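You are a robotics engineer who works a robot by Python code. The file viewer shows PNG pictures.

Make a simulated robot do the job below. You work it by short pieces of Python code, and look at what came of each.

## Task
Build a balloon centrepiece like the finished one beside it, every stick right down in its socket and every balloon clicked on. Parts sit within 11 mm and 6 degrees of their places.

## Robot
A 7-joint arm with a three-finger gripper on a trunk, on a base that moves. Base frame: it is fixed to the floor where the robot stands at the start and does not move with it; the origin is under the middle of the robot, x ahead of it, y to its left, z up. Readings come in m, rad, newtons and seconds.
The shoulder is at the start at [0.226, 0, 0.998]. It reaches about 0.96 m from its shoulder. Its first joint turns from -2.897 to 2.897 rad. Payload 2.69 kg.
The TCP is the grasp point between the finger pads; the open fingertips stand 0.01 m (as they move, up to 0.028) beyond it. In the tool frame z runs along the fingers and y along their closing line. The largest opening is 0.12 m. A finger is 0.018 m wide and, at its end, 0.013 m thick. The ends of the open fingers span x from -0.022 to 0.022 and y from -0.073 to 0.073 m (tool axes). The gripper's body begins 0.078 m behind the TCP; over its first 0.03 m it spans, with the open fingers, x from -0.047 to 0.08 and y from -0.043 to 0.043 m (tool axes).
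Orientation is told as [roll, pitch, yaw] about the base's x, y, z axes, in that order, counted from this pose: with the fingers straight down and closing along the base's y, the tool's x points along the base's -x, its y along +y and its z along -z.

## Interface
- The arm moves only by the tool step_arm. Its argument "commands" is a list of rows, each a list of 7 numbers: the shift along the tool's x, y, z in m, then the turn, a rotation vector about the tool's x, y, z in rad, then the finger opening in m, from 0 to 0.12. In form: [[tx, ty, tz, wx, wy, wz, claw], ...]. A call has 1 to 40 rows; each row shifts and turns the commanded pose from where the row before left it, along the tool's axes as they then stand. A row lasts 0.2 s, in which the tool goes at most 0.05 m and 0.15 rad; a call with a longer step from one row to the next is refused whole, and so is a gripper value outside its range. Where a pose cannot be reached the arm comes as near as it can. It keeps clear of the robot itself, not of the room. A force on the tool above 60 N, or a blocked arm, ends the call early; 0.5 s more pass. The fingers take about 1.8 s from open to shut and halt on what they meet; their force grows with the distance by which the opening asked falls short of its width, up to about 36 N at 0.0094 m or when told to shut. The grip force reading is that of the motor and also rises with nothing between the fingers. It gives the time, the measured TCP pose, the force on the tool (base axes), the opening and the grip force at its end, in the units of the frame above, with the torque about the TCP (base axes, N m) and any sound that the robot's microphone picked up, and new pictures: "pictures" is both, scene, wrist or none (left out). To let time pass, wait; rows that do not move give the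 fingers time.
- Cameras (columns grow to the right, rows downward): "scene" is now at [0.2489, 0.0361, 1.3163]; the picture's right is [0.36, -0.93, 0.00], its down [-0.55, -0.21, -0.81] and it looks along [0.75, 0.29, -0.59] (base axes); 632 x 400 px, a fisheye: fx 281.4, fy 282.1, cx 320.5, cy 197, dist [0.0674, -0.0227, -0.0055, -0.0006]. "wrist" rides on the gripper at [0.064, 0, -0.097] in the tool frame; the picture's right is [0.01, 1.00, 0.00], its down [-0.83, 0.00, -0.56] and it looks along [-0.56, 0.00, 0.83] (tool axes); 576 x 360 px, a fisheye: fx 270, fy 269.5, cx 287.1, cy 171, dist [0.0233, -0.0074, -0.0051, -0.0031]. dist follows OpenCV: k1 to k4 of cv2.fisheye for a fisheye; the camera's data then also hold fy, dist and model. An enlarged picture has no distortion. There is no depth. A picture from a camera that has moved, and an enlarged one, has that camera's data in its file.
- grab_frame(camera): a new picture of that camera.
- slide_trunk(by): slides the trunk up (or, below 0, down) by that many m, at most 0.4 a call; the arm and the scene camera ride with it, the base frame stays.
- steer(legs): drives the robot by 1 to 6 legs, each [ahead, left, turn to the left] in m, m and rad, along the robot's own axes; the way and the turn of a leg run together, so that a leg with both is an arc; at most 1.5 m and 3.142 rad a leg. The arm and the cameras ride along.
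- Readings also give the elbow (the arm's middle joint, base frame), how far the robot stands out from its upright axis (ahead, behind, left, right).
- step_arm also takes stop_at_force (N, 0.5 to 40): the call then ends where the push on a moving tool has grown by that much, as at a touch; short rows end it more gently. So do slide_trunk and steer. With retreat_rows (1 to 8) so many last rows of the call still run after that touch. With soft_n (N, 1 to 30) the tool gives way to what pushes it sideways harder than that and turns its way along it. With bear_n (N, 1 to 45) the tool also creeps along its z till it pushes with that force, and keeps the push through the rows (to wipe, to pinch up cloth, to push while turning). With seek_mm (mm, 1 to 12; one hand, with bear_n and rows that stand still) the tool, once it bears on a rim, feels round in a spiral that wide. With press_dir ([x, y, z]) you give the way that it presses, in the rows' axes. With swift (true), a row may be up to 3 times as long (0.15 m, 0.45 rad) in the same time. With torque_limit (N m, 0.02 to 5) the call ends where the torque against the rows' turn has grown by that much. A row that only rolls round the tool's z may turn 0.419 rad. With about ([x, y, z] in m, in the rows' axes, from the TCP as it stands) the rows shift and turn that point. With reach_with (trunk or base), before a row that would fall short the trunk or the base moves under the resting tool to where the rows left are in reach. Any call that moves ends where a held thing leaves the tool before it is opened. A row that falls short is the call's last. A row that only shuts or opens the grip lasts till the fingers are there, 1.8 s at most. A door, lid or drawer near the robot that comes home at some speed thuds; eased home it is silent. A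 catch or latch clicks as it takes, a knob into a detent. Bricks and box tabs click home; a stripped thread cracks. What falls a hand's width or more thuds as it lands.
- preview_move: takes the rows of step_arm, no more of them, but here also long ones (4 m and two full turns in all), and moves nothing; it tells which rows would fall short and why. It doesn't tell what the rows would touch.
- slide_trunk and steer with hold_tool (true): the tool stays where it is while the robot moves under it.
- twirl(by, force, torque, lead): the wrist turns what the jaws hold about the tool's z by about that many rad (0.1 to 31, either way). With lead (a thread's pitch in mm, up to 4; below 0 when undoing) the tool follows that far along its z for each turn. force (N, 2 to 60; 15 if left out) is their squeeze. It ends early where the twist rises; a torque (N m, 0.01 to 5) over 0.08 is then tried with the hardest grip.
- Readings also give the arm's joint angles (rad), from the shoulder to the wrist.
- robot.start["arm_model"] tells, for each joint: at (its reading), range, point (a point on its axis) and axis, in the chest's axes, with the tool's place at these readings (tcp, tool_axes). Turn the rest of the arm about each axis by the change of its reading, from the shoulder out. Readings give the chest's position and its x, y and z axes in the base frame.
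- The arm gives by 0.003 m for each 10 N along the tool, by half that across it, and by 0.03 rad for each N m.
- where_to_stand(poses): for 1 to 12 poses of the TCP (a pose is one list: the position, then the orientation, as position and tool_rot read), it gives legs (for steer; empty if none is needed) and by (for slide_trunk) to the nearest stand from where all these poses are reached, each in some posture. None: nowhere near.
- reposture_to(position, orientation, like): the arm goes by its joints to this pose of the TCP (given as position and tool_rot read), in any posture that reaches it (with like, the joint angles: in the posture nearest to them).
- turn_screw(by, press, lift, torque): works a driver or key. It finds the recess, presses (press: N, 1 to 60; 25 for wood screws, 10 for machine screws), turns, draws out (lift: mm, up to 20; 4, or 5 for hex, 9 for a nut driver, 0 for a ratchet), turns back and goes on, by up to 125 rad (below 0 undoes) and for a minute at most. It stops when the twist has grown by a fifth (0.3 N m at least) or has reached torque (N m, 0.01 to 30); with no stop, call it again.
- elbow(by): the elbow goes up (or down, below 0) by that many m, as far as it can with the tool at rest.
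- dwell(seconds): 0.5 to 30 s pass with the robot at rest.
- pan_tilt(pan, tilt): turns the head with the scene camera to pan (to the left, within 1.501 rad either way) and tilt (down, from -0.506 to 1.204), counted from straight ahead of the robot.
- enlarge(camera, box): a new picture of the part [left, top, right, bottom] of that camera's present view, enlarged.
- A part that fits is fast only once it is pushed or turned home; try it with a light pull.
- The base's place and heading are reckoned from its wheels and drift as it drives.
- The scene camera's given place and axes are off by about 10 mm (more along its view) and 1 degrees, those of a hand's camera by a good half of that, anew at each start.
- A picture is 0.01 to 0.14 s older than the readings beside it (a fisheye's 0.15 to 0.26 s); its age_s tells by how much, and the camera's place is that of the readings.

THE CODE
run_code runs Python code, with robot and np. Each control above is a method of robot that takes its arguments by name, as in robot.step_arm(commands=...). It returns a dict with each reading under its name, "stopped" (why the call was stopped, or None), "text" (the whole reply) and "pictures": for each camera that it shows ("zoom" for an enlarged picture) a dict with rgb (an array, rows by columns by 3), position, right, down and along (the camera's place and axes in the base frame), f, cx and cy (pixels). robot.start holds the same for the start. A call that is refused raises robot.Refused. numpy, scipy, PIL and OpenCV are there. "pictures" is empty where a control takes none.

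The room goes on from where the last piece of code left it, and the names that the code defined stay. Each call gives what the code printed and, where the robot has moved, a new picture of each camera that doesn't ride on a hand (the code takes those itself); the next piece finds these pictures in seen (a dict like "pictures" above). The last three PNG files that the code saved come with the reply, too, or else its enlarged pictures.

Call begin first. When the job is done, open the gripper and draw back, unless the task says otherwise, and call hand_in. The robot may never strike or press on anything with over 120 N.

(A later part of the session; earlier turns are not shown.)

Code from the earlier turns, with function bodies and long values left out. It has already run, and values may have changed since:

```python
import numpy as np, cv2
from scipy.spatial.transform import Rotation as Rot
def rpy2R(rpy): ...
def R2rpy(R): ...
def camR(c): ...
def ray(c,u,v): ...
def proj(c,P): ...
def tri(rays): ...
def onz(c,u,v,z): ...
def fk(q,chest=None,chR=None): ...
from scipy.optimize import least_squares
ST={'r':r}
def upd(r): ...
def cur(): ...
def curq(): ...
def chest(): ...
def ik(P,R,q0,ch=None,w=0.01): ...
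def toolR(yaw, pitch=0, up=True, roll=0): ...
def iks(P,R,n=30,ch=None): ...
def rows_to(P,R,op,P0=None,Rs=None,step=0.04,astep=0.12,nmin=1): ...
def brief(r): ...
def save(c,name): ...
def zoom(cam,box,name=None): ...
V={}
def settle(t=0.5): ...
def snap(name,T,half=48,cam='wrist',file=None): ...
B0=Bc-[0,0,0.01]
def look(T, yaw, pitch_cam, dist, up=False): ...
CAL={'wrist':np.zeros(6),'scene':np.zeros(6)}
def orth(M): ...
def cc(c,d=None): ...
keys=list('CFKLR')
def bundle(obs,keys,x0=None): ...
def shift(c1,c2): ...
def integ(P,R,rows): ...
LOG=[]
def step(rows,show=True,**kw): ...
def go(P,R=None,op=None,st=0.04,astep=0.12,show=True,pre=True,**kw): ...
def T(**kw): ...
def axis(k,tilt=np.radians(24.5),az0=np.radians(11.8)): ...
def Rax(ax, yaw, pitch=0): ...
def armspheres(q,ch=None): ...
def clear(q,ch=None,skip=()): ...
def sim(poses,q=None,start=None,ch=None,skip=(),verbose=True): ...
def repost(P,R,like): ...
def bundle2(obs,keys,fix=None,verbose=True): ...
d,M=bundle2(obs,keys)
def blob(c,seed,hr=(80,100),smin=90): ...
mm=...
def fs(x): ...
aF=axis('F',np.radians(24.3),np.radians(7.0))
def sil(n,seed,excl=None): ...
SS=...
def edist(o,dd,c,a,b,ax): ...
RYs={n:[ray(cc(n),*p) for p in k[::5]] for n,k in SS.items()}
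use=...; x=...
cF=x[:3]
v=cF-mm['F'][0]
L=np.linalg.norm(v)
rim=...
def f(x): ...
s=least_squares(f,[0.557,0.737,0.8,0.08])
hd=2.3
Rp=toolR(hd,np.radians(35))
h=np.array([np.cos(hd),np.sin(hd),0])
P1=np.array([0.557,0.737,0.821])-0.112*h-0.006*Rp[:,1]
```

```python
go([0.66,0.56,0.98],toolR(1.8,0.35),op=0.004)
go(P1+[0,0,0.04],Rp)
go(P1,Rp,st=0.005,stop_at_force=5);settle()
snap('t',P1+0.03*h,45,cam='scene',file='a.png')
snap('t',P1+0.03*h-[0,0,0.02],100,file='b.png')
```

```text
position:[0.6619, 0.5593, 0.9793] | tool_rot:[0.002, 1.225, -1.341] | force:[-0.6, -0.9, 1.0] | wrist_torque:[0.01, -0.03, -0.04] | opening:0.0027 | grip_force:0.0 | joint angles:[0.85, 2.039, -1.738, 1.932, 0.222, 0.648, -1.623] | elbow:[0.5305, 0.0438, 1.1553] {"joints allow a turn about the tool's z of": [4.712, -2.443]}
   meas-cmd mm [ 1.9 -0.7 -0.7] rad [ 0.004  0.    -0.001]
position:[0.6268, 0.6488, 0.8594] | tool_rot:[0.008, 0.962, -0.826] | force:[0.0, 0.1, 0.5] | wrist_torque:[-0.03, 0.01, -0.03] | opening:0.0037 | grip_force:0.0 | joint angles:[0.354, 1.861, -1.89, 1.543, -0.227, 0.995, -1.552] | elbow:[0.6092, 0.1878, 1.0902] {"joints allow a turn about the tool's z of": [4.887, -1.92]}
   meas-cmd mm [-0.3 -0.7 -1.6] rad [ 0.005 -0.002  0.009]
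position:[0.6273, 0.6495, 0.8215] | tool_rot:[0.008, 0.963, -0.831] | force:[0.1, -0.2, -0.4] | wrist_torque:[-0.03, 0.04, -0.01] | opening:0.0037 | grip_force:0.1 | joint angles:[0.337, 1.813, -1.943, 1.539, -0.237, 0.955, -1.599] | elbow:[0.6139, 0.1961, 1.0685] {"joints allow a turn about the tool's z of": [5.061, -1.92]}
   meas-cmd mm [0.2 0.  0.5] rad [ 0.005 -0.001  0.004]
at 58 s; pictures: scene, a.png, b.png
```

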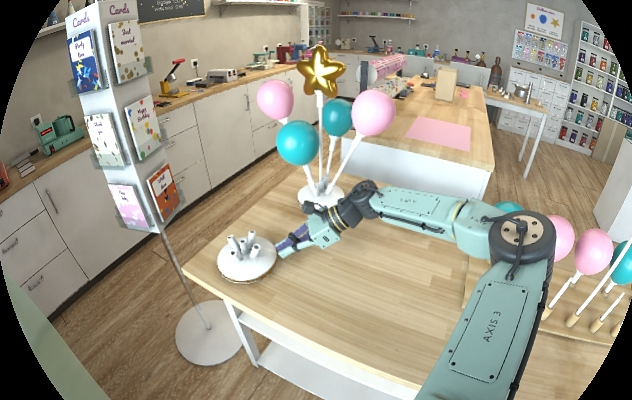

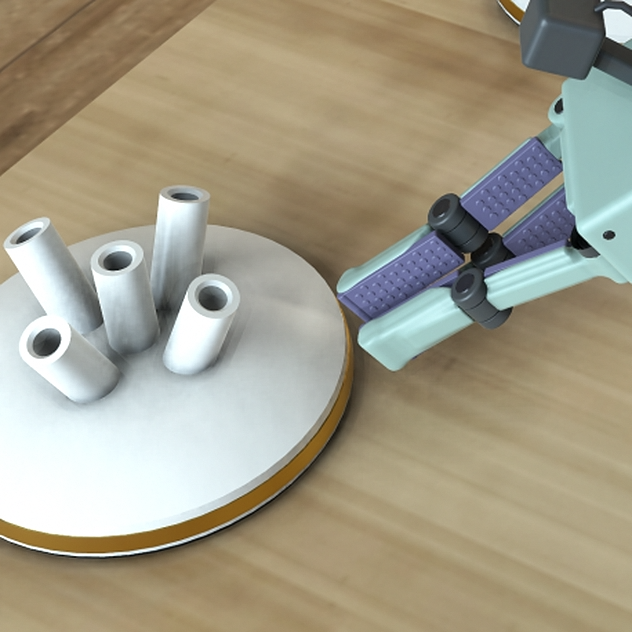

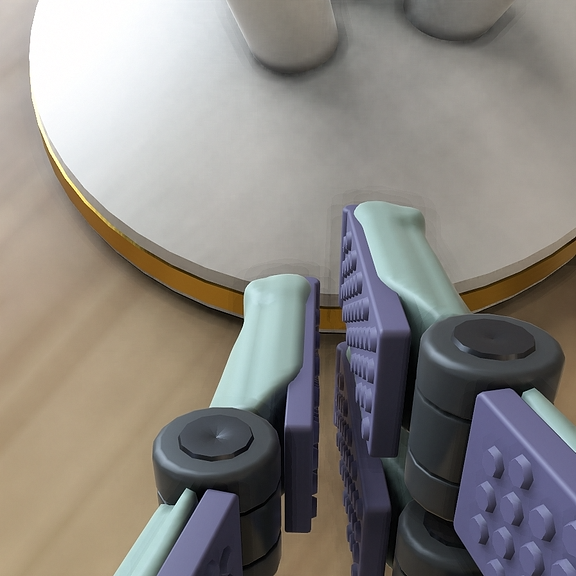

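```python
for s_ in (0.014,0.018,0.022):
    r=go(P1+s_*h,Rp,st=0.002,stop_at_force=10,show=False);print(s_,r['stopped'],r['force'],r['position'])
    if r['stopped'] or np.linalg.norm(r['force'])>14: break
snap('t',P1+0.03*h,45,cam='scene',file='a.png')
```

```text
0.014 None [0.1, -0.2, -0.3] [0.6182, 0.659, 0.8212]
0.018 None [0.1, 0.7, 0.8] [0.616, 0.6635, 0.8207]
0.022 None [1.8, -2.4, -0.6] [0.6146, 0.6647, 0.8215]
at 61 s; pictures: scene, a.png
```

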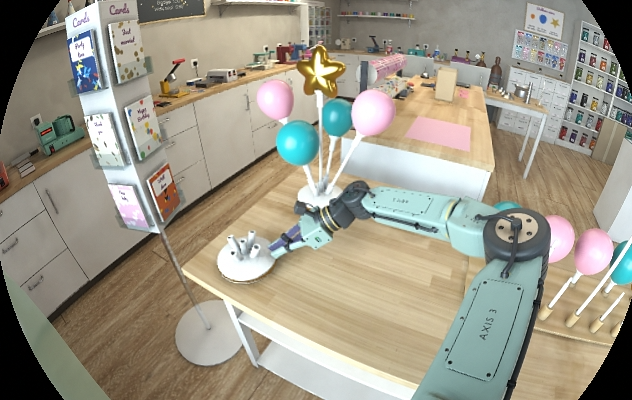

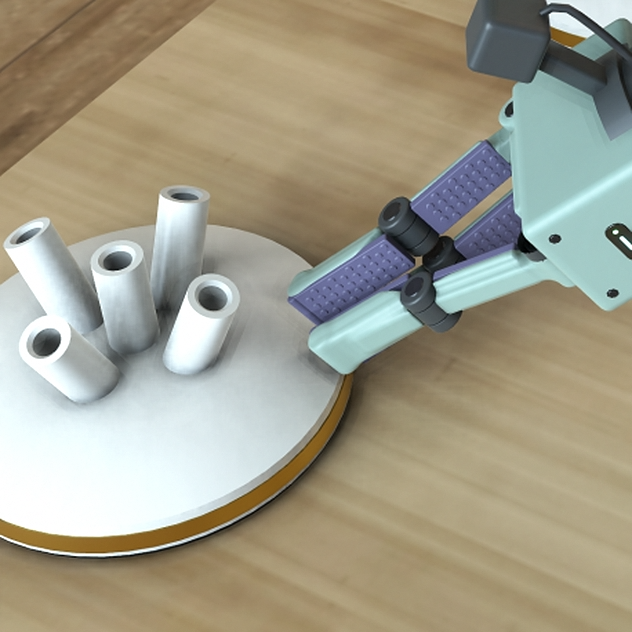

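```python
ref=V['t']
def mt(c1,c2,u,v,w=30):
    a=cv2.cvtColor(c1['rgb'],cv2.COLOR_RGB2GRAY).astype(np.float32);b=cv2.cvtColor(c2['rgb'],cv2.COLOR_RGB2GRAY).astype(np.float32)
    m=cv2.matchTemplate(b,a[v-w:v+w,u-w:u+w],cv2.TM_CCOEFF_NORMED);_,mx,_,l=cv2.minMaxLoc(m)
    return np.array([l[0]+w-u,l[1]+w-v]),round(mx,2)
for s_ in (0.024,0.026,0.028,0.030):
    r=go(P1+s_*h,Rp,st=0.002,stop_at_force=10,show=False);r2=settle()
    c=snap('t2',P1+0.03*h,45,cam='scene',file='a.png')
    print(s_,r['stopped'],r2['force'],r2['position'],mt(ref,c,212,300,40))
    if r['stopped'] or np.linalg.norm(r2['force'])>14: break
```

```text
0.024 None [4.5, -4.5, 0.2] [0.6144, 0.6648, 0.8217] (array([-1,  0]), 1.0)
0.026 None [4.7, -5.6, 0.4] [0.6135, 0.6655, 0.8212] (array([-1,  0]), 0.99)
0.028 None [5.9, -6.0, 2.0] [0.6139, 0.6683, 0.8218] (array([-6,  1]), 1.0)
0.03 None [6.6, -6.6, 1.8] [0.6119, 0.6703, 0.8235] (array([-10,   1]), 0.99)
at 66 s; pictures: scene, a.png
```

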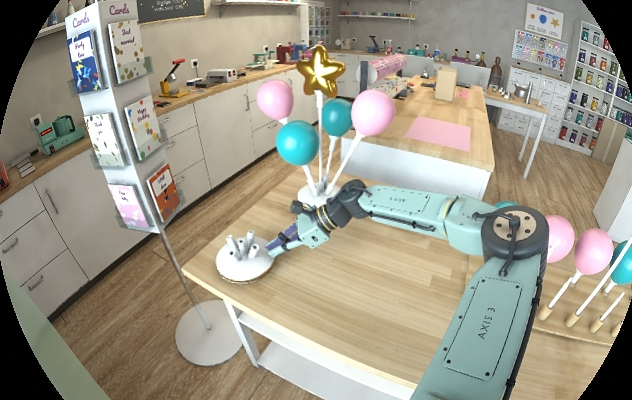

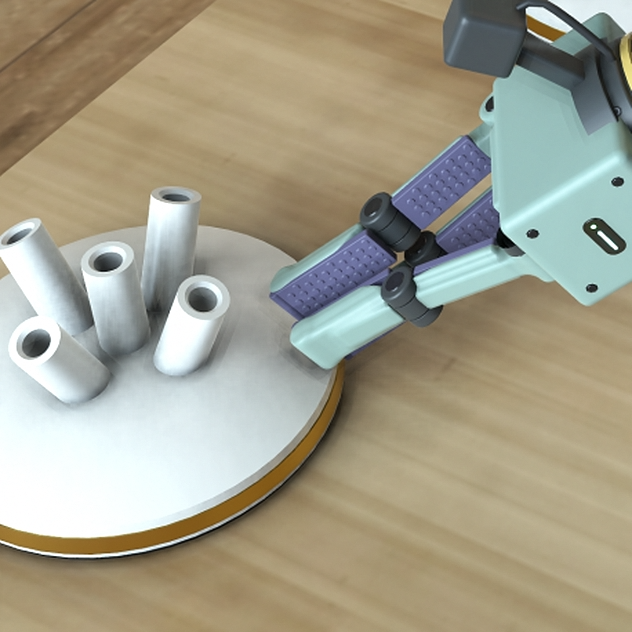

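```python
for s_ in (0.038,0.046,0.055):
    r=go(P1+s_*h-[0,0,0.001],Rp,st=0.002,stop_at_force=10,show=False);print(s_,r['stopped'],r['force'],r['position'])
    if r['stopped'] or np.linalg.norm(r['force'])>18: break
go(P1+0.03*h,Rp,st=0.01,show=False)
go(P1+0.03*h+[0,0,0.08],Rp,show=False)
B1=B0+[-0.01,0.013,0]
go([0.56,0.66,0.97],toolR(1.8,0.35),op=0.12);settle()
snap('cA',B1,75,file='a.png')
go([0.56,0.73,0.95],toolR(2.1,0.6));settle()
snap('cB',B1,80,file='b.png')
go([0.52,0.73,0.95],toolR(1.1,0.45));settle()
snap('cC',B1,80,file='c.png')
```

```text
0.038 stopped in row 4: the force on the tool changed by as much as was asked; the commanded pose now lies on the row's line, as far along as the tool got [0.4, 0.3, 1.5] [0.6088, 0.6697, 0.8236]
position:[0.5613, 0.6611, 0.9689] | tool_rot:[-0.036, 1.222, -1.374] | force:[0.7, 0.6, -0.3] | wrist_torque:[0.01, 0.02, 0.03] | opening:0.1054 | grip_force:0.0 | joint angles:[0.651, 1.974, -1.656, 2.114, -0.016, 0.267, -1.312] | elbow:[0.5699, 0.0979, 1.132] {"joints allow a turn about the tool's z of": [4.887, -2.618]}
   meas-cmd mm [ 1.3  1.1 -1.1] rad [-0.001  0.012  0.001]
position:[0.5614, 0.7308, 0.9482] | tool_rot:[-0.027, 0.976, -1.057] | force:[0.8, -0.6, -0.8] | wrist_torque:[0.04, 0.0, -0.01] | opening:0.1199 | grip_force:0.0 | joint angles:[0.293, 1.997, -1.74, 1.705, -0.281, 0.702, -1.127] | elbow:[0.5925, 0.2124, 1.1443] {"joints allow a turn about the tool's z of": [4.363, -2.443]}
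   meas-cmd mm [ 1.4  0.8 -1.8] rad [-0.003  0.016  0.007]
position:[0.5212, 0.7306, 0.9493] | tool_rot:[-0.025, 1.113, -2.063] | force:[-0.2, -0.2, 0.0] | wrist_torque:[0.0, 0.0, -0.01] | opening:0.1199 | grip_force:0.0 | joint angles:[0.23, 1.82, -1.506, 2.307, -2.459, 1.096, 1.482] | elbow:[0.6126, 0.2329, 1.0859] {"joints allow a turn about the tool's z of": [2.618, -4.712]}
   meas-cmd mm [ 1.2  0.6 -0.7] rad [-0.002  0.013  0.001]
at 75 s; pictures: scene, a.png, b.png, c.png
```

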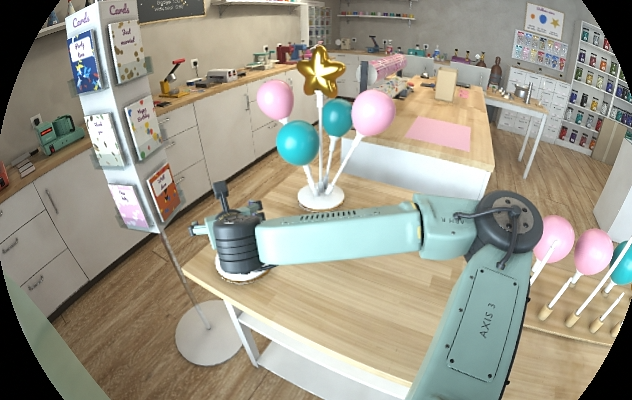

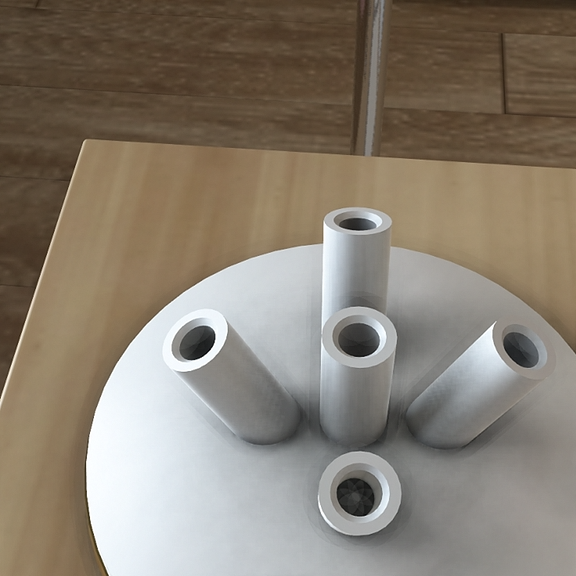

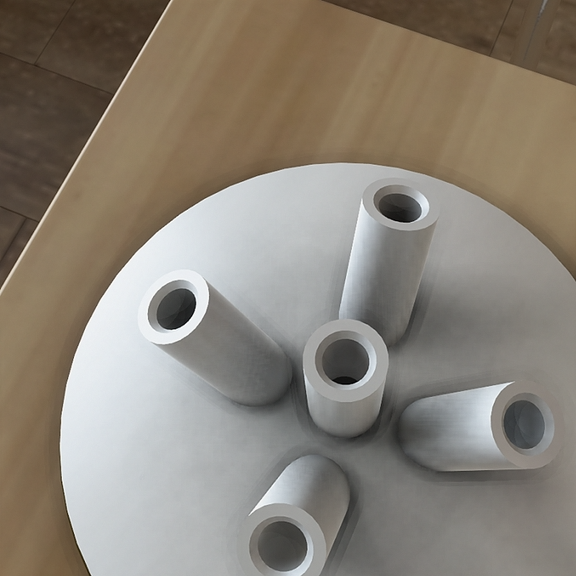

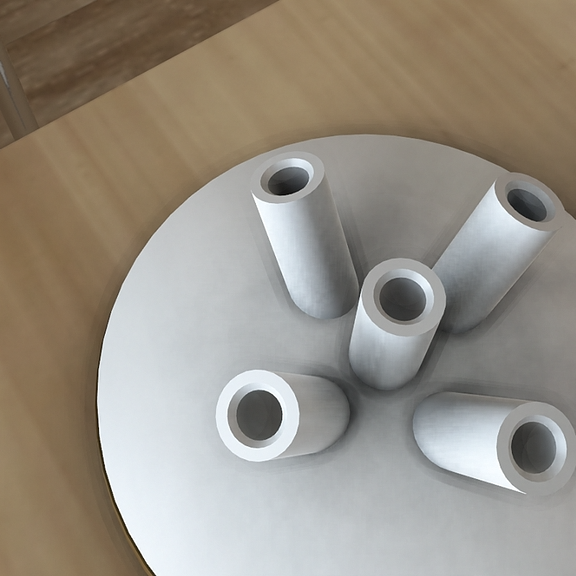

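```python
o2={'cA':dict(C=(359,337),F=(196,340),K=(524,346),L=(357,221),R=(360,493)),'cB':dict(C=(346,360),F=(174,307),K=(525,424),L=(400,204),R=(285,545)),
'cC':dict(C=(403,297),F=(257,415),K=(529,203),L=(288,177),R=(536,448))}
_,M2=bundle2(o2,keys,fix=CAL['wrist'])
def rep(Mx):
    ctr=np.mean([Mx[k] for k in 'FKLR'],0);u=(Mx['K']-Mx['F'])[:2];v=(Mx['L']-Mx['R'])[:2]
    az=(np.arctan2(u[1],u[0])+np.arctan2(-v[0],v[1]))/2;print('centre',Mx['C'],ctr,'az',np.degrees(az));return az
az=rep(M2);print(M2['C']-M['C'])
for up in(0,0.025):
    myK=M2['K']+axis('K',np.radians(24.3),az)*(L+up);print(up,myK,np.linalg.norm(myK-cF))
def resync(n=3):
    dP=np.mean([l[0] for l in LOG[-n:]],0);dR=np.mean([l[1] for l in LOG[-n:]],0)
    P,R=ST['cmd'];ST['cmd']=(P+dP,Rot.from_rotvec(dR).as_matrix()@R)
resync()
def step(rows,show=True,**kw):
    r=upd(robot.step_arm(commands=rows,**kw))
    special=any(k in kw for k in('soft_n','bear_n','seek_mm'))
    odd=[k for k in r if 'reach' in k]
    P0,Rs=ST['cmd'];P1_,R1_=integ(P0,Rs,rows);Pm,Rm=cur()
    if r['stopped'] and "row's line" in r['stopped'] and np.abs(np.array(rows)[:,3:6]).max()<1e-3 and 'retreat_rows' not in kw:
        u=(P1_-P0)/np.linalg.norm(P1_-P0);ST['cmd']=(P0+u*((Pm-P0)@u),Rs)
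    elif odd: ST['cmd']=(Pm,Rm)
    elif r['stopped'] or special: ST['cmd']=(Pm,R1_ if np.linalg.norm(Rot.from_matrix(Rm@R1_.T).as_rotvec())<0.04 else Rm)
    else: ST['cmd']=(P1_,R1_)
    ST['op']=rows[-1][6]
    dP=Pm-ST['cmd'][0];dR=Rot.from_matrix(Rm@ST['cmd'][1].T).as_rotvec();LOG.append((dP,dR))
    if show: brief(r);print('   meas-cmd mm',(dP*1000).round(1),'rad',dR.round(3))
    return r
```

```text
cal [-0.0055  0.0018  0.0114  0.0006 -0.0077 -0.0053] sd [0.     0.     0.     0.     0.     0.     0.0004 0.0007 0.0014] rms px 0.5090355148779281
[[ 0.2 -0.   0.   0.3  0.1  0.5]
 [-0.1 -0.2 -0.1  0.2  0.1  0.4]
 [ 0.   0.2  0.1 -0.3  0.1 -0.6]]
centre [0.5526 0.7414 0.8486] [0.5525 0.7412 0.8459] az 12.081674799836843
[-0.0042  0.0047 -0.0007]
0 [0.6748 0.7672 1.0311] 0.10961749880212894
0.025 [0.6849 0.7694 1.0539] 0.10347771258187656
at 75 s; pictures: none, as the robot has not moved
```

```python
M=M2;AZ=az
vv=np.array([-np.sin(AZ),np.cos(AZ),0]);uu=np.array([np.cos(AZ),np.sin(AZ),0])
Rg=toolR(AZ+np.pi/2,np.radians(12))
Pg=np.array([*M['C'][:2],0.836])-0.045*vv
Ppre=Pg-0.045*vv
D=np.array([-0.014,0.021,0])
sim([(Ppre+[0,0,0.1],Rg),(Ppre,Rg),(Pg,Rg),(Pg+D,Rg)])
```

```text
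q [ 0.67  1.85 -1.76  2.14 -2.62 -0.24  1.12] elb [0.58 0.08 1.09] clear (0.096, 'upper-stk0_9') err 0.0000 jump 0.24
q [ 0.64  1.62 -1.91  2.08 -2.72 -0.21  0.97] elb [0.59 0.09 1.  ] clear (0.026, 'fing-table') err 0.0000 jump 0.08
q [ 0.52  1.58 -1.88  2.03 -2.71 -0.13  0.98] elb [0.61 0.13 0.99] clear (0.026, 'fing-table') err 0.0000 jump 0.06
q [ 0.47  1.55 -1.86  2.03 -2.71 -0.07  0.97] elb [0.61 0.14 0.98] clear (0.026, 'fing-table') err 0.0000 jump 0.06
at 75 s; pictures: none, as the robot has not moved
```

```python
def chkrepost(P,R,like,skip=()):
    qt,e,a,pts=ik(np.array(P),R,np.array(like));q0=curq()
    w=min(clear(q0+(qt-q0)*t,skip=skip) for t in np.linspace(0,1,15));print('repost',qt.round(2),e,w)
    return qt,w
Pq=Ppre+[0,0,0.15]
go(ST['cmd'][0]+[0,-0.02,0.05],show=False)
qt,w=chkrepost(Pq,Rg,[0.67,1.85,-1.76,2.14,0.5,0.24,-2.0])
assert w[0]>0.05
repost(Pq,Rg,qt)
go(Ppre+[0,0,0.03],op=0.034);go(Ppre,st=0.01,stop_at_force=5);settle()
snap('t',Pg,45,cam='scene',file='a.png')
snap('t2',Pg,100,file='b.png')
```

```text
repost [ 0.7   1.96 -1.68  2.14  0.56  0.27 -1.91] 7.315339841346097e-06 (0.097, 'fing-table')
position:[0.5723, 0.6522, 0.9855] | tool_rot:[0.006, 1.36, -1.357] | force:[-0.1, 0.3, -0.7] | wrist_torque:[0.03, 0.02, -0.03] | opening:0.1199 | grip_force:0.1 | joint angles:[0.7, 1.934, -1.665, 2.133, 0.457, 0.262, -1.826] | elbow:[0.5668, 0.0793, 1.1189] {}
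   meas-cmd [ 0.9 -1.2 -0.5] [-0.001 -0.002 -0.003]
position:[0.5716, 0.6529, 0.8654] | tool_rot:[-0.007, 1.367, -1.367] | force:[-0.1, 0.0, -0.5] | wrist_torque:[0.04, 0.0, 0.02] | opening:0.0451 | grip_force:1.6 | joint angles:[0.656, 1.649, -1.848, 2.11, 0.274, 0.201, -1.965] | elbow:[0.5926, 0.0815, 1.0167] {"joints allow a turn about the tool's z of": [5.76, -2.443]}
   meas-cmd mm [ 0.2 -0.5 -0.6] rad [ 0.005  0.003 -0.   ]
position:[0.5704, 0.6535, 0.8364] | tool_rot:[-0.011, 1.366, -1.369] | force:[0.7, 0.3, 0.3] | wrist_torque:[0.01, 0.01, 0.01] | opening:0.0339 | grip_force:0.0 | joint angles:[0.644, 1.573, -1.911, 2.079, 0.276, 0.202, -2.058] | elbow:[0.593, 0.0841, 0.9957] {"joints allow a turn about the tool's z of": [5.934, -2.269]}
   meas-cmd mm [-1.   0.1  0.4] rad [0.004 0.003 0.002]
at 84 s; pictures: scene, a.png, b.png
```

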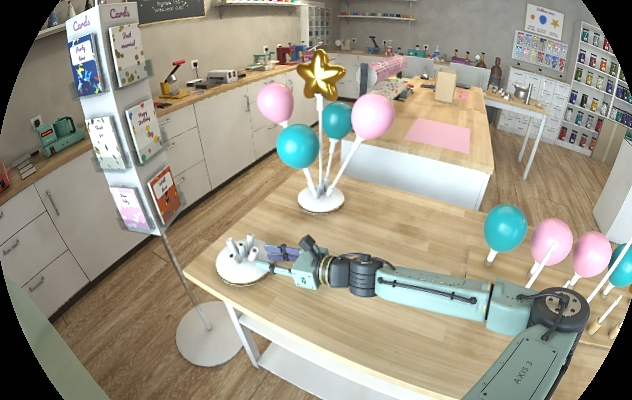

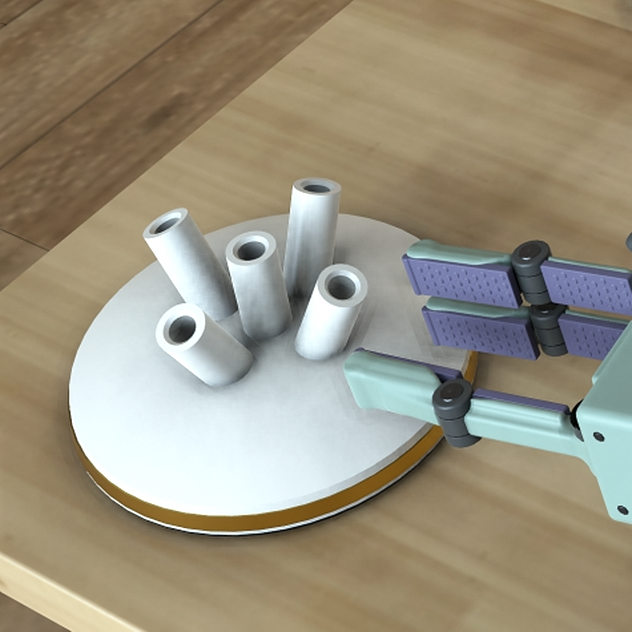

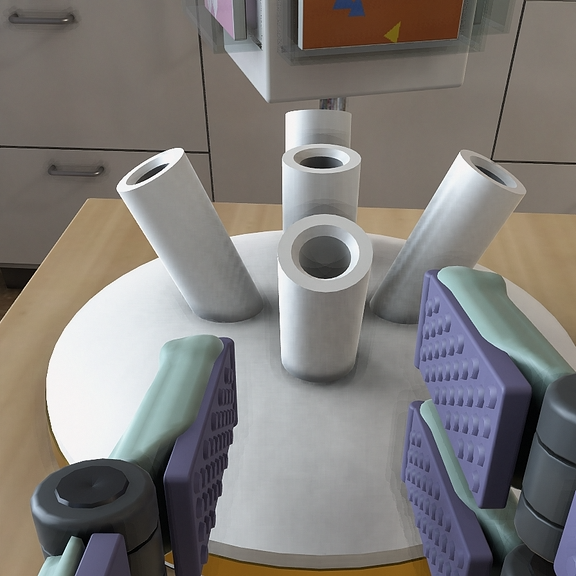

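```python
r=go(Pg,st=0.005,stop_at_force=4)
if not r['stopped']:
    r=step([[0,0,0,0,0,0,0.008]]);r=settle();brief(r)
    snap('t2',Pg,100,file='b.png')
    for a in (0.3,0.65,1.0):
        r=go(Pg+D*a,st=0.002,show=False);print(r['stopped'],r['force'],r['wrist_torque'],r['position'])
        if r['stopped'] or np.linalg.norm(r['force'])>20: break
snap('t',Pg,45,cam='scene',file='a.png')
```

```text
stopped:stopped in row 8: the force on the tool changed by as much as was asked; the commanded pose now lies on the row's line, as far along as the tool got | position:[0.5662, 0.6788, 0.8356] | tool_rot:[0.0, 1.364, -1.362] | force:[0.3, -0.4, 3.2] | wrist_torque:[0.05, -0.07, -0.07] | opening:0.0339 | grip_force:0.6 | joint angles:[0.579, 1.553, -1.892, 2.051, 0.267, 0.159, -2.042] | elbow:[0.6018, 0.1073, 0.9857] {"joints allow a turn about the tool's z of": [5.934, -2.269], 'stopped in row 8': "the force on the tool changed by as much as was asked; the commanded pose now lies on the row's line, as far along as the tool got"}
   meas-cmd mm [ 0.2  0.1 -0.4] rad [ 0.003  0.001 -0.002]
at 86 s; pictures: scene, a.png
```

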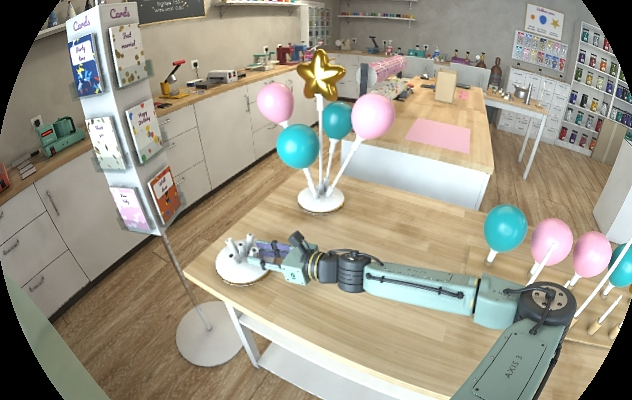

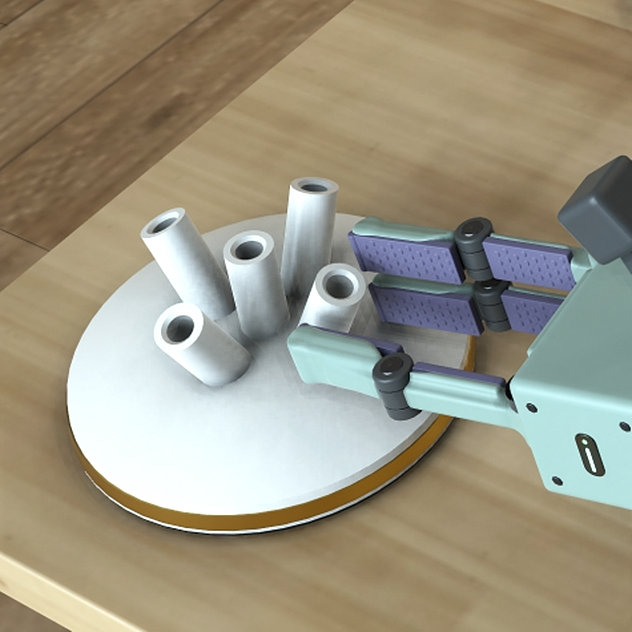

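```python
Pg=np.array([*M['C'][:2],0.844])-0.049*vv
go(ST['cmd'][0]+[0,0,0.008],show=False)
r=go(Pg,st=0.004,stop_at_force=4)
if not r['stopped']:
    r=step([[0,0,0,0,0,0,0.008]]);r=settle();brief(r)
    snap('t2',Pg,100,file='b.png')
snap('t',Pg,45,cam='scene',file='a.png')
```

```text
position:[0.5632, 0.6941, 0.8444] | tool_rot:[-0.011, 1.364, -1.371] | force:[0.4, 0.4, 0.0] | wrist_torque:[-0.01, -0.01, -0.02] | opening:0.0339 | grip_force:0.1 | joint angles:[0.541, 1.559, -1.873, 2.04, 0.271, 0.134, -2.019] | elbow:[0.6045, 0.1194, 0.9896] {"joints allow a turn about the tool's z of": [5.934, -2.443]}
   meas-cmd mm [0.4 0.6 0.4] rad [ 0.002  0.003 -0.   ]
position:[0.5631, 0.6941, 0.8445] | tool_rot:[0.025, 1.365, -1.334] | force:[-1.5, -0.2, -0.4] | wrist_torque:[0.02, -0.23, -0.09] | opening:0.0188 | grip_force:35.7 | joint angles:[0.543, 1.555, -1.873, 2.044, 0.267, 0.126, -2.025] | elbow:[0.6092, 0.1177, 0.989] {'mean force': [-0.2, -0.06, 0.25], "joints allow a turn about the tool's z of": [5.934, -2.443]}
   meas-cmd mm [0.3 0.6 0.5] rad [ 0.005 -0.004  0.001]
position:[0.5631, 0.6941, 0.8445] | tool_rot:[0.033, 1.365, -1.331] | force:[-1.3, -0.9, 0.3] | wrist_torque:[0.16, -0.23, -0.08] | opening:0.0188 | grip_force:35.3 | joint angles:[0.543, 1.555, -1.871, 2.044, 0.267, 0.124, -2.026] | elbow:[0.6092, 0.1177, 0.989] {'mean force': [-0.98, -0.09, -0.17]}
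at 89 s; pictures: scene, b.png, a.png
```

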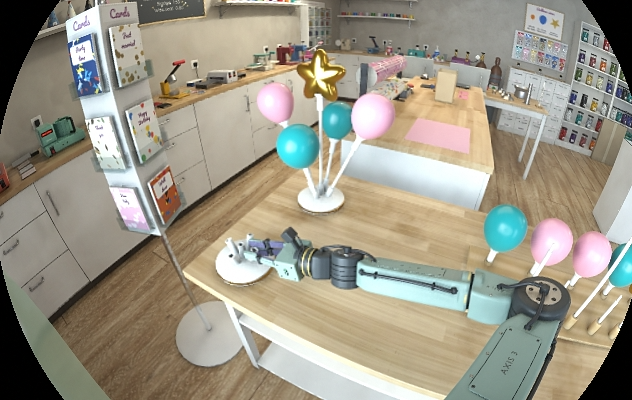

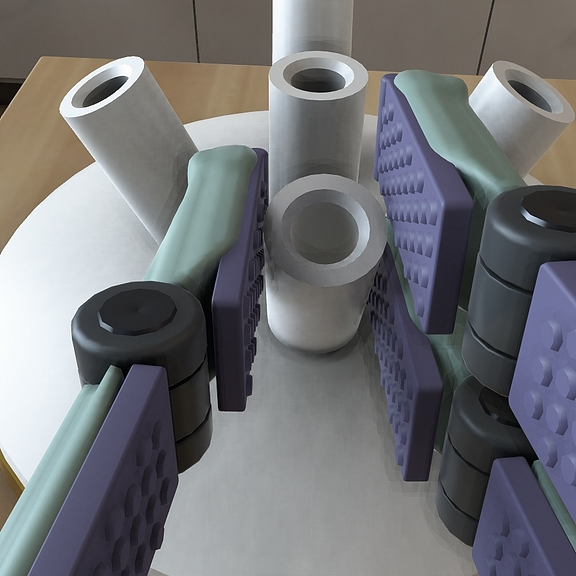

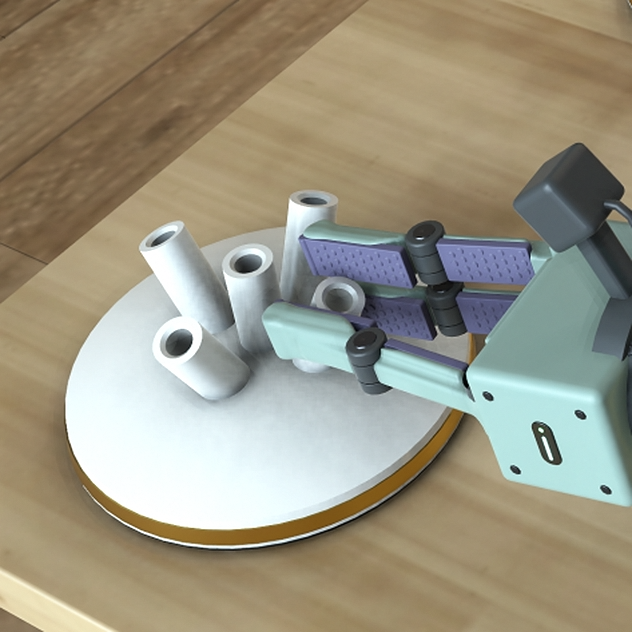

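```python
for a in (0.35,0.7,1.1):
    r=go(Pg+D*a,st=0.002,show=False);print(r['stopped'],r['force'],r['wrist_torque'],r['position'])
    if r['stopped'] or np.linalg.norm(r['force'])>20: break
r=go(Pg+D*1.0,st=0.002,show=False);print(r['force'])
step([[0,0,0,0,0,0,0.034]],show=False)
go(ST['cmd'][0]-0.04*vv+[0,0,0.02],st=0.01,show=False)
B1=M['C']+D-[0,0,0.01]
go([0.56,0.68,0.97],toolR(1.85,0.35),op=0.1);settle()
snap('cA',B1,75,file='a.png')
go([0.55,0.755,0.95],toolR(2.1,0.6));settle()
snap('cB',B1,85,file='b.png')
```

```text
None [1.9, -5.9, -0.1] [-0.04, -0.42, -0.33] [0.5592, 0.698, 0.8441]
None [4.1, -8.1, 1.5] [-0.3, -0.5, -0.28] [0.5546, 0.7051, 0.8437]
None [4.9, -6.3, 1.3] [-0.13, -0.54, -0.26] [0.5479, 0.7131, 0.8457]
[0.7, -1.3, 1.8]
position:[0.5606, 0.679, 0.9693] | tool_rot:[0.003, 1.218, -1.289] | force:[-1.0, 0.4, 0.0] | wrist_torque:[0.0, 0.02, -0.01] | opening:0.099 | grip_force:0.0 | joint angles:[0.569, 2.058, -1.752, 2.061, 0.367, 0.311, -1.686] | elbow:[0.5686, 0.129, 1.1721] {"joints allow a turn about the tool's z of": [4.887, -2.618]}
   meas-cmd mm [ 0.6 -1.  -0.7] rad [-0.002 -0.002 -0.   ]
position:[0.5486, 0.7546, 0.9494] | tool_rot:[-0.004, 0.973, -1.045] | force:[0.1, -0.8, -0.5] | wrist_torque:[0.01, 0.01, 0.0] | opening:0.099 | grip_force:0.1 | joint angles:[0.199, 2.131, -1.878, 1.689, -0.021, 0.644, -1.297] | elbow:[0.574, 0.2438, 1.1781] {"joints allow a turn about the tool's z of": [4.363, -2.443]}
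   meas-cmd mm [-1.4 -0.4 -0.6] rad [ 0.001  0.003 -0.   ]
at 99 s; pictures: scene, a.png, b.png
```

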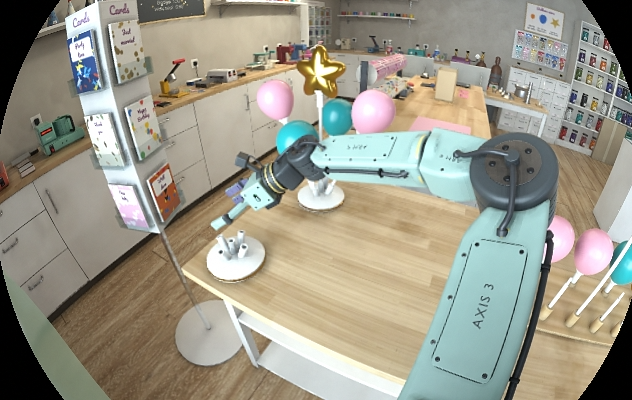

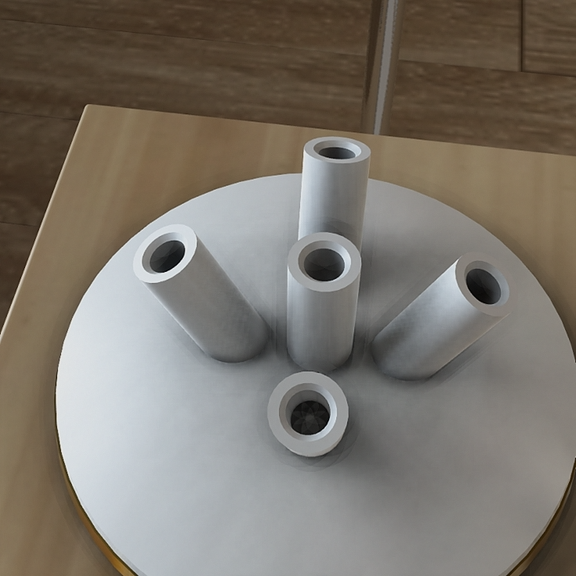

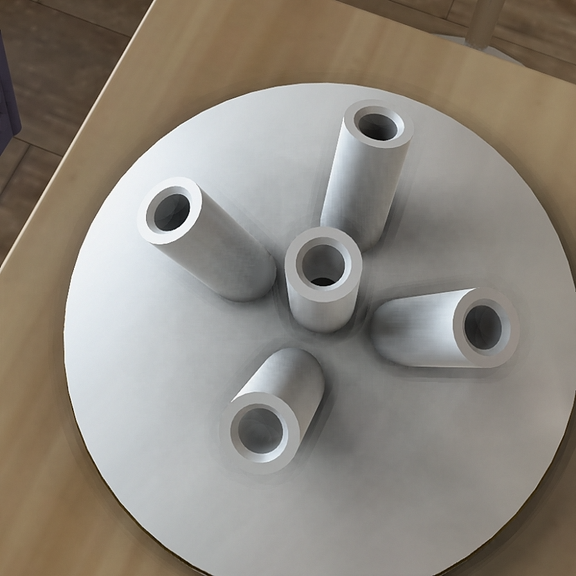

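```python
def cross(x):
    out={'C':np.array(x[:3])}
    for k,a in dict(K=0,L=np.pi/2,F=np.pi,R=-np.pi/2).items(): out[k]=out['C']+[0.0418*np.cos(x[3]+a),0.0418*np.sin(x[3]+a),-0.0029]
    return out
def fitcross(o,x0,z=0.849):
    nv=len(o)
    def f(x):
        Mx=cross(x);res=[];E=x[4:].reshape(-1,6)
        for (n,oo),e in zip(o.items(),E):
            c=cc(n,CAL[V[n]['cam']]+e)
            for k,p in oo.items(): res+=list((proj(c,Mx[k])-p)/0.8)
        return np.r_[res,(E/np.array([5e-4]*3+[2e-3]*3)).ravel(),(x[2]-z)/0.0007]
    s=least_squares(f,np.r_[x0,np.zeros(6*nv)],x_scale=0.001)
    npx=sum(2*len(v) for v in o.values());print('cross',s.x[:3],np.degrees(s.x[3]),'rms px',np.sqrt(np.mean(s.fun[:npx]**2))*0.8)
    return s.x[:4]
XB=fitcross({'cA':dict(C=(324,261),F=(165,254),K=(483,285),L=(337,150),R=(308,414)),'cB':dict(C=(323,264),F=(169,211),K=(486,327),L=(379,124),R=(259,433))},[0.54,0.76,0.849,0.21])
M=cross(XB);AZ=XB[3]
print('moved from start',XB[:2]-[0.5567,0.7367],np.linalg.norm(XB[:2]-[0.5567,0.7367]))
for up in(0,0.025):
    myK=M['K']+axis('K',np.radians(24.3),AZ)*(L+up);print(up,myK,np.linalg.norm(myK-cF))
```

```text
cross [0.5401 0.7619 0.849 ] 9.996236348427054 rms px 0.8425016300137204
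moved from start [-0.0166  0.0252] 0.030212311371346653
0 [0.6635 0.7837 1.0311] 0.12654391096676385
0.025 [0.6736 0.7855 1.0538] 0.12036909029883043
at 99 s; pictures: none, as the robot has not moved
```

```python
go([0.64,0.56,1.05],toolR(1.5,0.3),op=0.05)
r=upd(robot.steer(legs=[[-0.10,-0.077,0]]));print(r['text'])
ST['cmd']=cur()
r=upd(robot.pan_tilt(pan=0.2,tilt=0.6))
qs=sim([(np.array([0.66,0.25,1.12]),toolR(0.7,0.2)),(np.array([0.66,0.08,1.05]),toolR(0.0,0.15)),(np.array([0.68,-0.15,1.05]),toolR(0.0,0.15))])
```

```text
position:[0.64, 0.5592, 1.0497] | tool_rot:[0.007, 1.272, -1.635] | force:[-0.4, 0.7, -0.6] | wrist_torque:[0.02, 0.0, 0.01] | opening:0.0501 | grip_force:0.0 | joint angles:[1.031, 1.984, -1.417, 2.182, -0.326, 0.269, -0.864] | elbow:[0.4958, -0.0013, 1.1482] {"joints allow a turn about the tool's z of": [4.538, -2.967]}
   meas-cmd mm [-0.  -0.8 -0.3] rad [ 0.001 -0.002 -0.   ]
time: 102.5
position: [0.5503, 0.4723, 1.0495]
tool_rot: [0.008, 1.274, -1.629]
force: [0.1, -1.5, -0.1]
wrist_torque: [-0.02, 0.0, 0.01]
opening: 0.0501
grip_force: 0.0
joint angles: [1.031, 1.983, -1.419, 2.18, -0.326, 0.272, -0.866]
elbow: [0.4079, -0.0917, 1.1468]
trunk travel left (down, up): [-0.574, 0.039]
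robot x, y, heading: [-0.0502, 0.1113, 0.14]
stands out: [0.688, 0.306, 0.309, 0.335]
chest position: [0.0745, 0.1302, 0.9957]
chest axes: [[0.9903, 0.1389, 0.0003], [-0.1389, 0.9903, 0.0002], [-0.0002, -0.0002, 1.0]]
head pan, tilt: [0.501, 0.599]
q [ 1.52  1.87 -1.14  2.31 -1.87  0.43  0.82] elb [ 0.27 -0.18  1.11] clear (0.16, 'fing-stk0_9') err 0.0016 jump 1.15
q [ 1.65  1.6  -1.23  2.55 -2.59  1.11  1.31] elb [ 0.23 -0.21  1.02] clear (0.1, 'fing-stk0_9') err 0.0000 jump 0.18
q [ 2.04  1.73 -1.41  2.13 -2.21  0.32  0.87] elb [ 0.09 -0.2   1.06] clear (0.105, 'fing-stk2_10') err 0.0000 jump 0.14
at 104 s; pictures: scene
```

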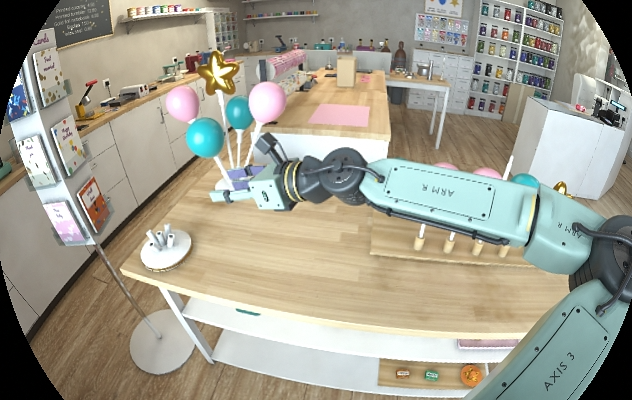

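```python
go([0.66,0.28,1.08],toolR(0.6,0.2),op=0.12)
go([0.68,0.14,1.0],toolR(0.1,0.1));settle()
snap('rA',[0.8,0.08,0.88],130,file='a.png');save(V['rA_f'],'b.png')
```

```text
position:[0.6592, 0.2784, 1.0807] | tool_rot:[0.012, 1.372, -2.529] | force:[0.3, 0.0, -0.6] | wrist_torque:[0.0, 0.01, -0.03] | opening:0.12 | grip_force:0.0 | joint angles:[1.286, 1.573, -1.122, 2.409, -2.234, 0.859, 0.969] | elbow:[0.3487, -0.1714, 1.011] {"joints allow a turn about the tool's z of": [3.316, -1.222]}
   meas-cmd mm [-0.8 -1.6  0.7] rad [-0.001 -0.002  0.001]
position:[0.6794, 0.1391, 1.0002] | tool_rot:[0.047, 1.469, -2.997] | force:[0.5, 1.1, -0.2] | wrist_torque:[-0.01, 0.01, 0.02] | opening:0.12 | grip_force:0.0 | joint angles:[1.445, 1.171, -1.335, 2.553, -2.861, 1.197, 1.019] | elbow:[0.2959, -0.1706, 0.8672] {"joints allow a turn about the tool's z of": [2.618, -4.014]}
   meas-cmd mm [-0.6 -0.9  0.2] rad [-0.005  0.001 -0.002]
at 110 s; pictures: scene, a.png, b.png
```

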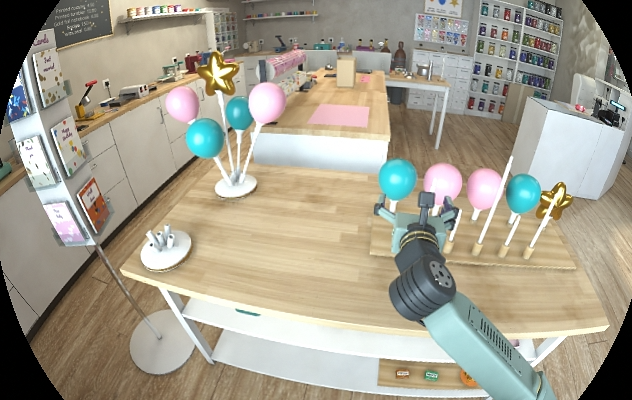

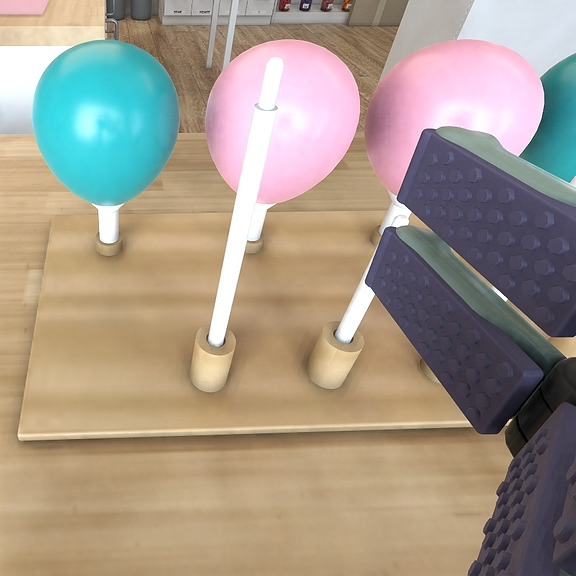

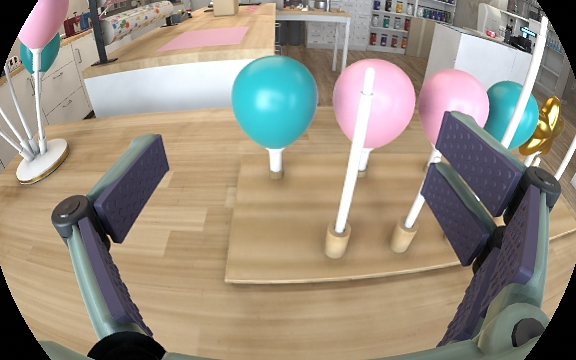

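```python
r=upd(robot.elbow(by=0.22));brief(r)
sim([(np.array([0.68,0.0,1.0]),toolR(0.14,0.1)),(np.array([0.70,-0.15,1.0]),toolR(0.14,0.1)),(np.array([0.72,-0.27,1.0]),toolR(0.14,0.1))])
go([0.68,0.0,1.0],toolR(0.14,0.1));settle()
snap('rB',[0.8,0.02,0.88],140,file='a.png');save(V['rB_f'],'b.png')
```

```text
position:[0.6796, 0.1396, 1.0001] | tool_rot:[0.038, 1.464, -3.004] | force:[0.3, 0.4, 0.6] | wrist_torque:[-0.05, -0.01, 0.02] | opening:0.12 | grip_force:0.2 | joint angles:[1.443, 1.171, -1.335, 2.553, -2.861, 1.201, 1.023] | elbow:[0.2952, -0.1712, 0.8658] {'out of reach, approached as far as the arm can': 'row 1'}
q [ 1.86  1.25 -1.35  2.4  -2.48  0.68  0.77] elb [ 0.16 -0.2   0.89] clear (0.075, 'fing-stk0_8') err 0.0000 jump 0.13
q [ 1.99  1.68 -1.57  2.03 -2.08  0.06  0.61] elb [ 0.11 -0.21  1.04] clear (0.089, 'fing-stk2_8') err 0.0000 jump 0.21
q [ 1.85  1.98 -1.92  1.62 -2.18 -0.43  0.95] elb [ 0.16 -0.19  1.13] clear (0.086, 'fing-stk4_8') err 0.0000 jump 0.16
position:[0.6798, -0.0018, 1.0011] | tool_rot:[0.014, 1.474, -2.991] | force:[0.5, -1.0, -0.2] | wrist_torque:[-0.01, 0.0, 0.02] | opening:0.12 | grip_force:0.1 | joint angles:[1.854, 1.239, -1.34, 2.396, -2.47, 0.688, 0.752] | elbow:[0.1581, -0.2006, 0.8869] {"joints allow a turn about the tool's z of": [2.967, -4.363]}
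   meas-cmd mm [-0.2 -1.8  1.1] rad [-0.001 -0.003 -0.003]
at 112 s; pictures: scene, a.png, b.png
```

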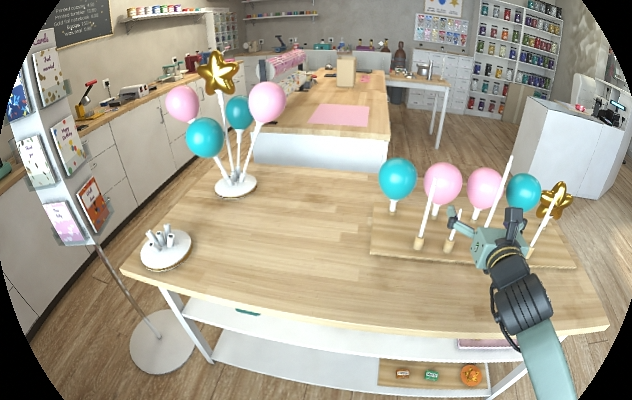

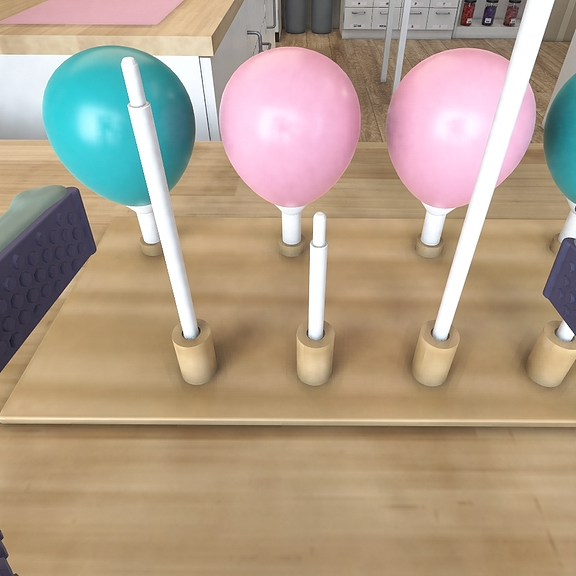

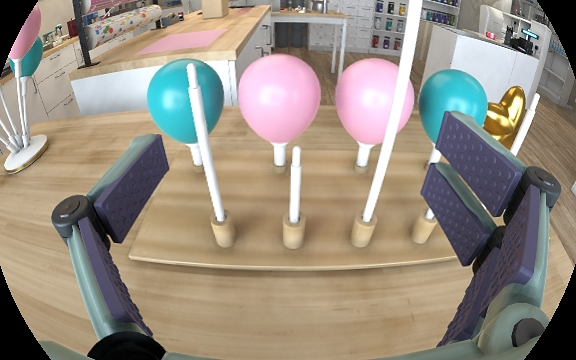

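```python
go([0.69,-0.13,1.04],toolR(0.14,0.0));settle()
snap('rC',[0.82,-0.12,0.93],160,file='a.png')
go([0.71,-0.26,1.0],toolR(0.14,0.1));settle()
snap('rD',[0.83,-0.23,0.9],140,file='b.png')
snap('sr',[0.85,-0.08,0.92],115,cam='scene',file='c.png')
```

```text
position:[0.6887, -0.132, 1.0403] | tool_rot:[1.435, 1.565, -1.561] | force:[0.5, 0.1, 0.0] | wrist_torque:[0.03, -0.04, 0.0] | opening:0.12 | grip_force:0.1 | joint angles:[2.004, 1.529, -1.419, 2.098, -2.066, 0.176, 0.524] | elbow:[0.1022, -0.2139, 0.9853] {"joints allow a turn about the tool's z of": [3.142, -4.363]}
   meas-cmd mm [-1.3 -2.   0.3] rad [-0.006 -0.     0.006]
position:[0.7092, -0.2611, 0.9991] | tool_rot:[-0.051, 1.473, -3.05] | force:[0.5, 0.8, 0.4] | wrist_torque:[0.01, -0.01, 0.01] | opening:0.12 | grip_force:0.0 | joint angles:[1.887, 1.295, -1.243, 1.684, -1.213, 0.531, -0.567] | elbow:[0.1434, -0.2068, 0.9068] {"joints allow a turn about the tool's z of": [5.061, -2.443]}
   meas-cmd mm [-0.8 -1.1 -0.9] rad [ 0.005 -0.002  0.002]
at 116 s; pictures: scene, a.png, b.png, c.png
```

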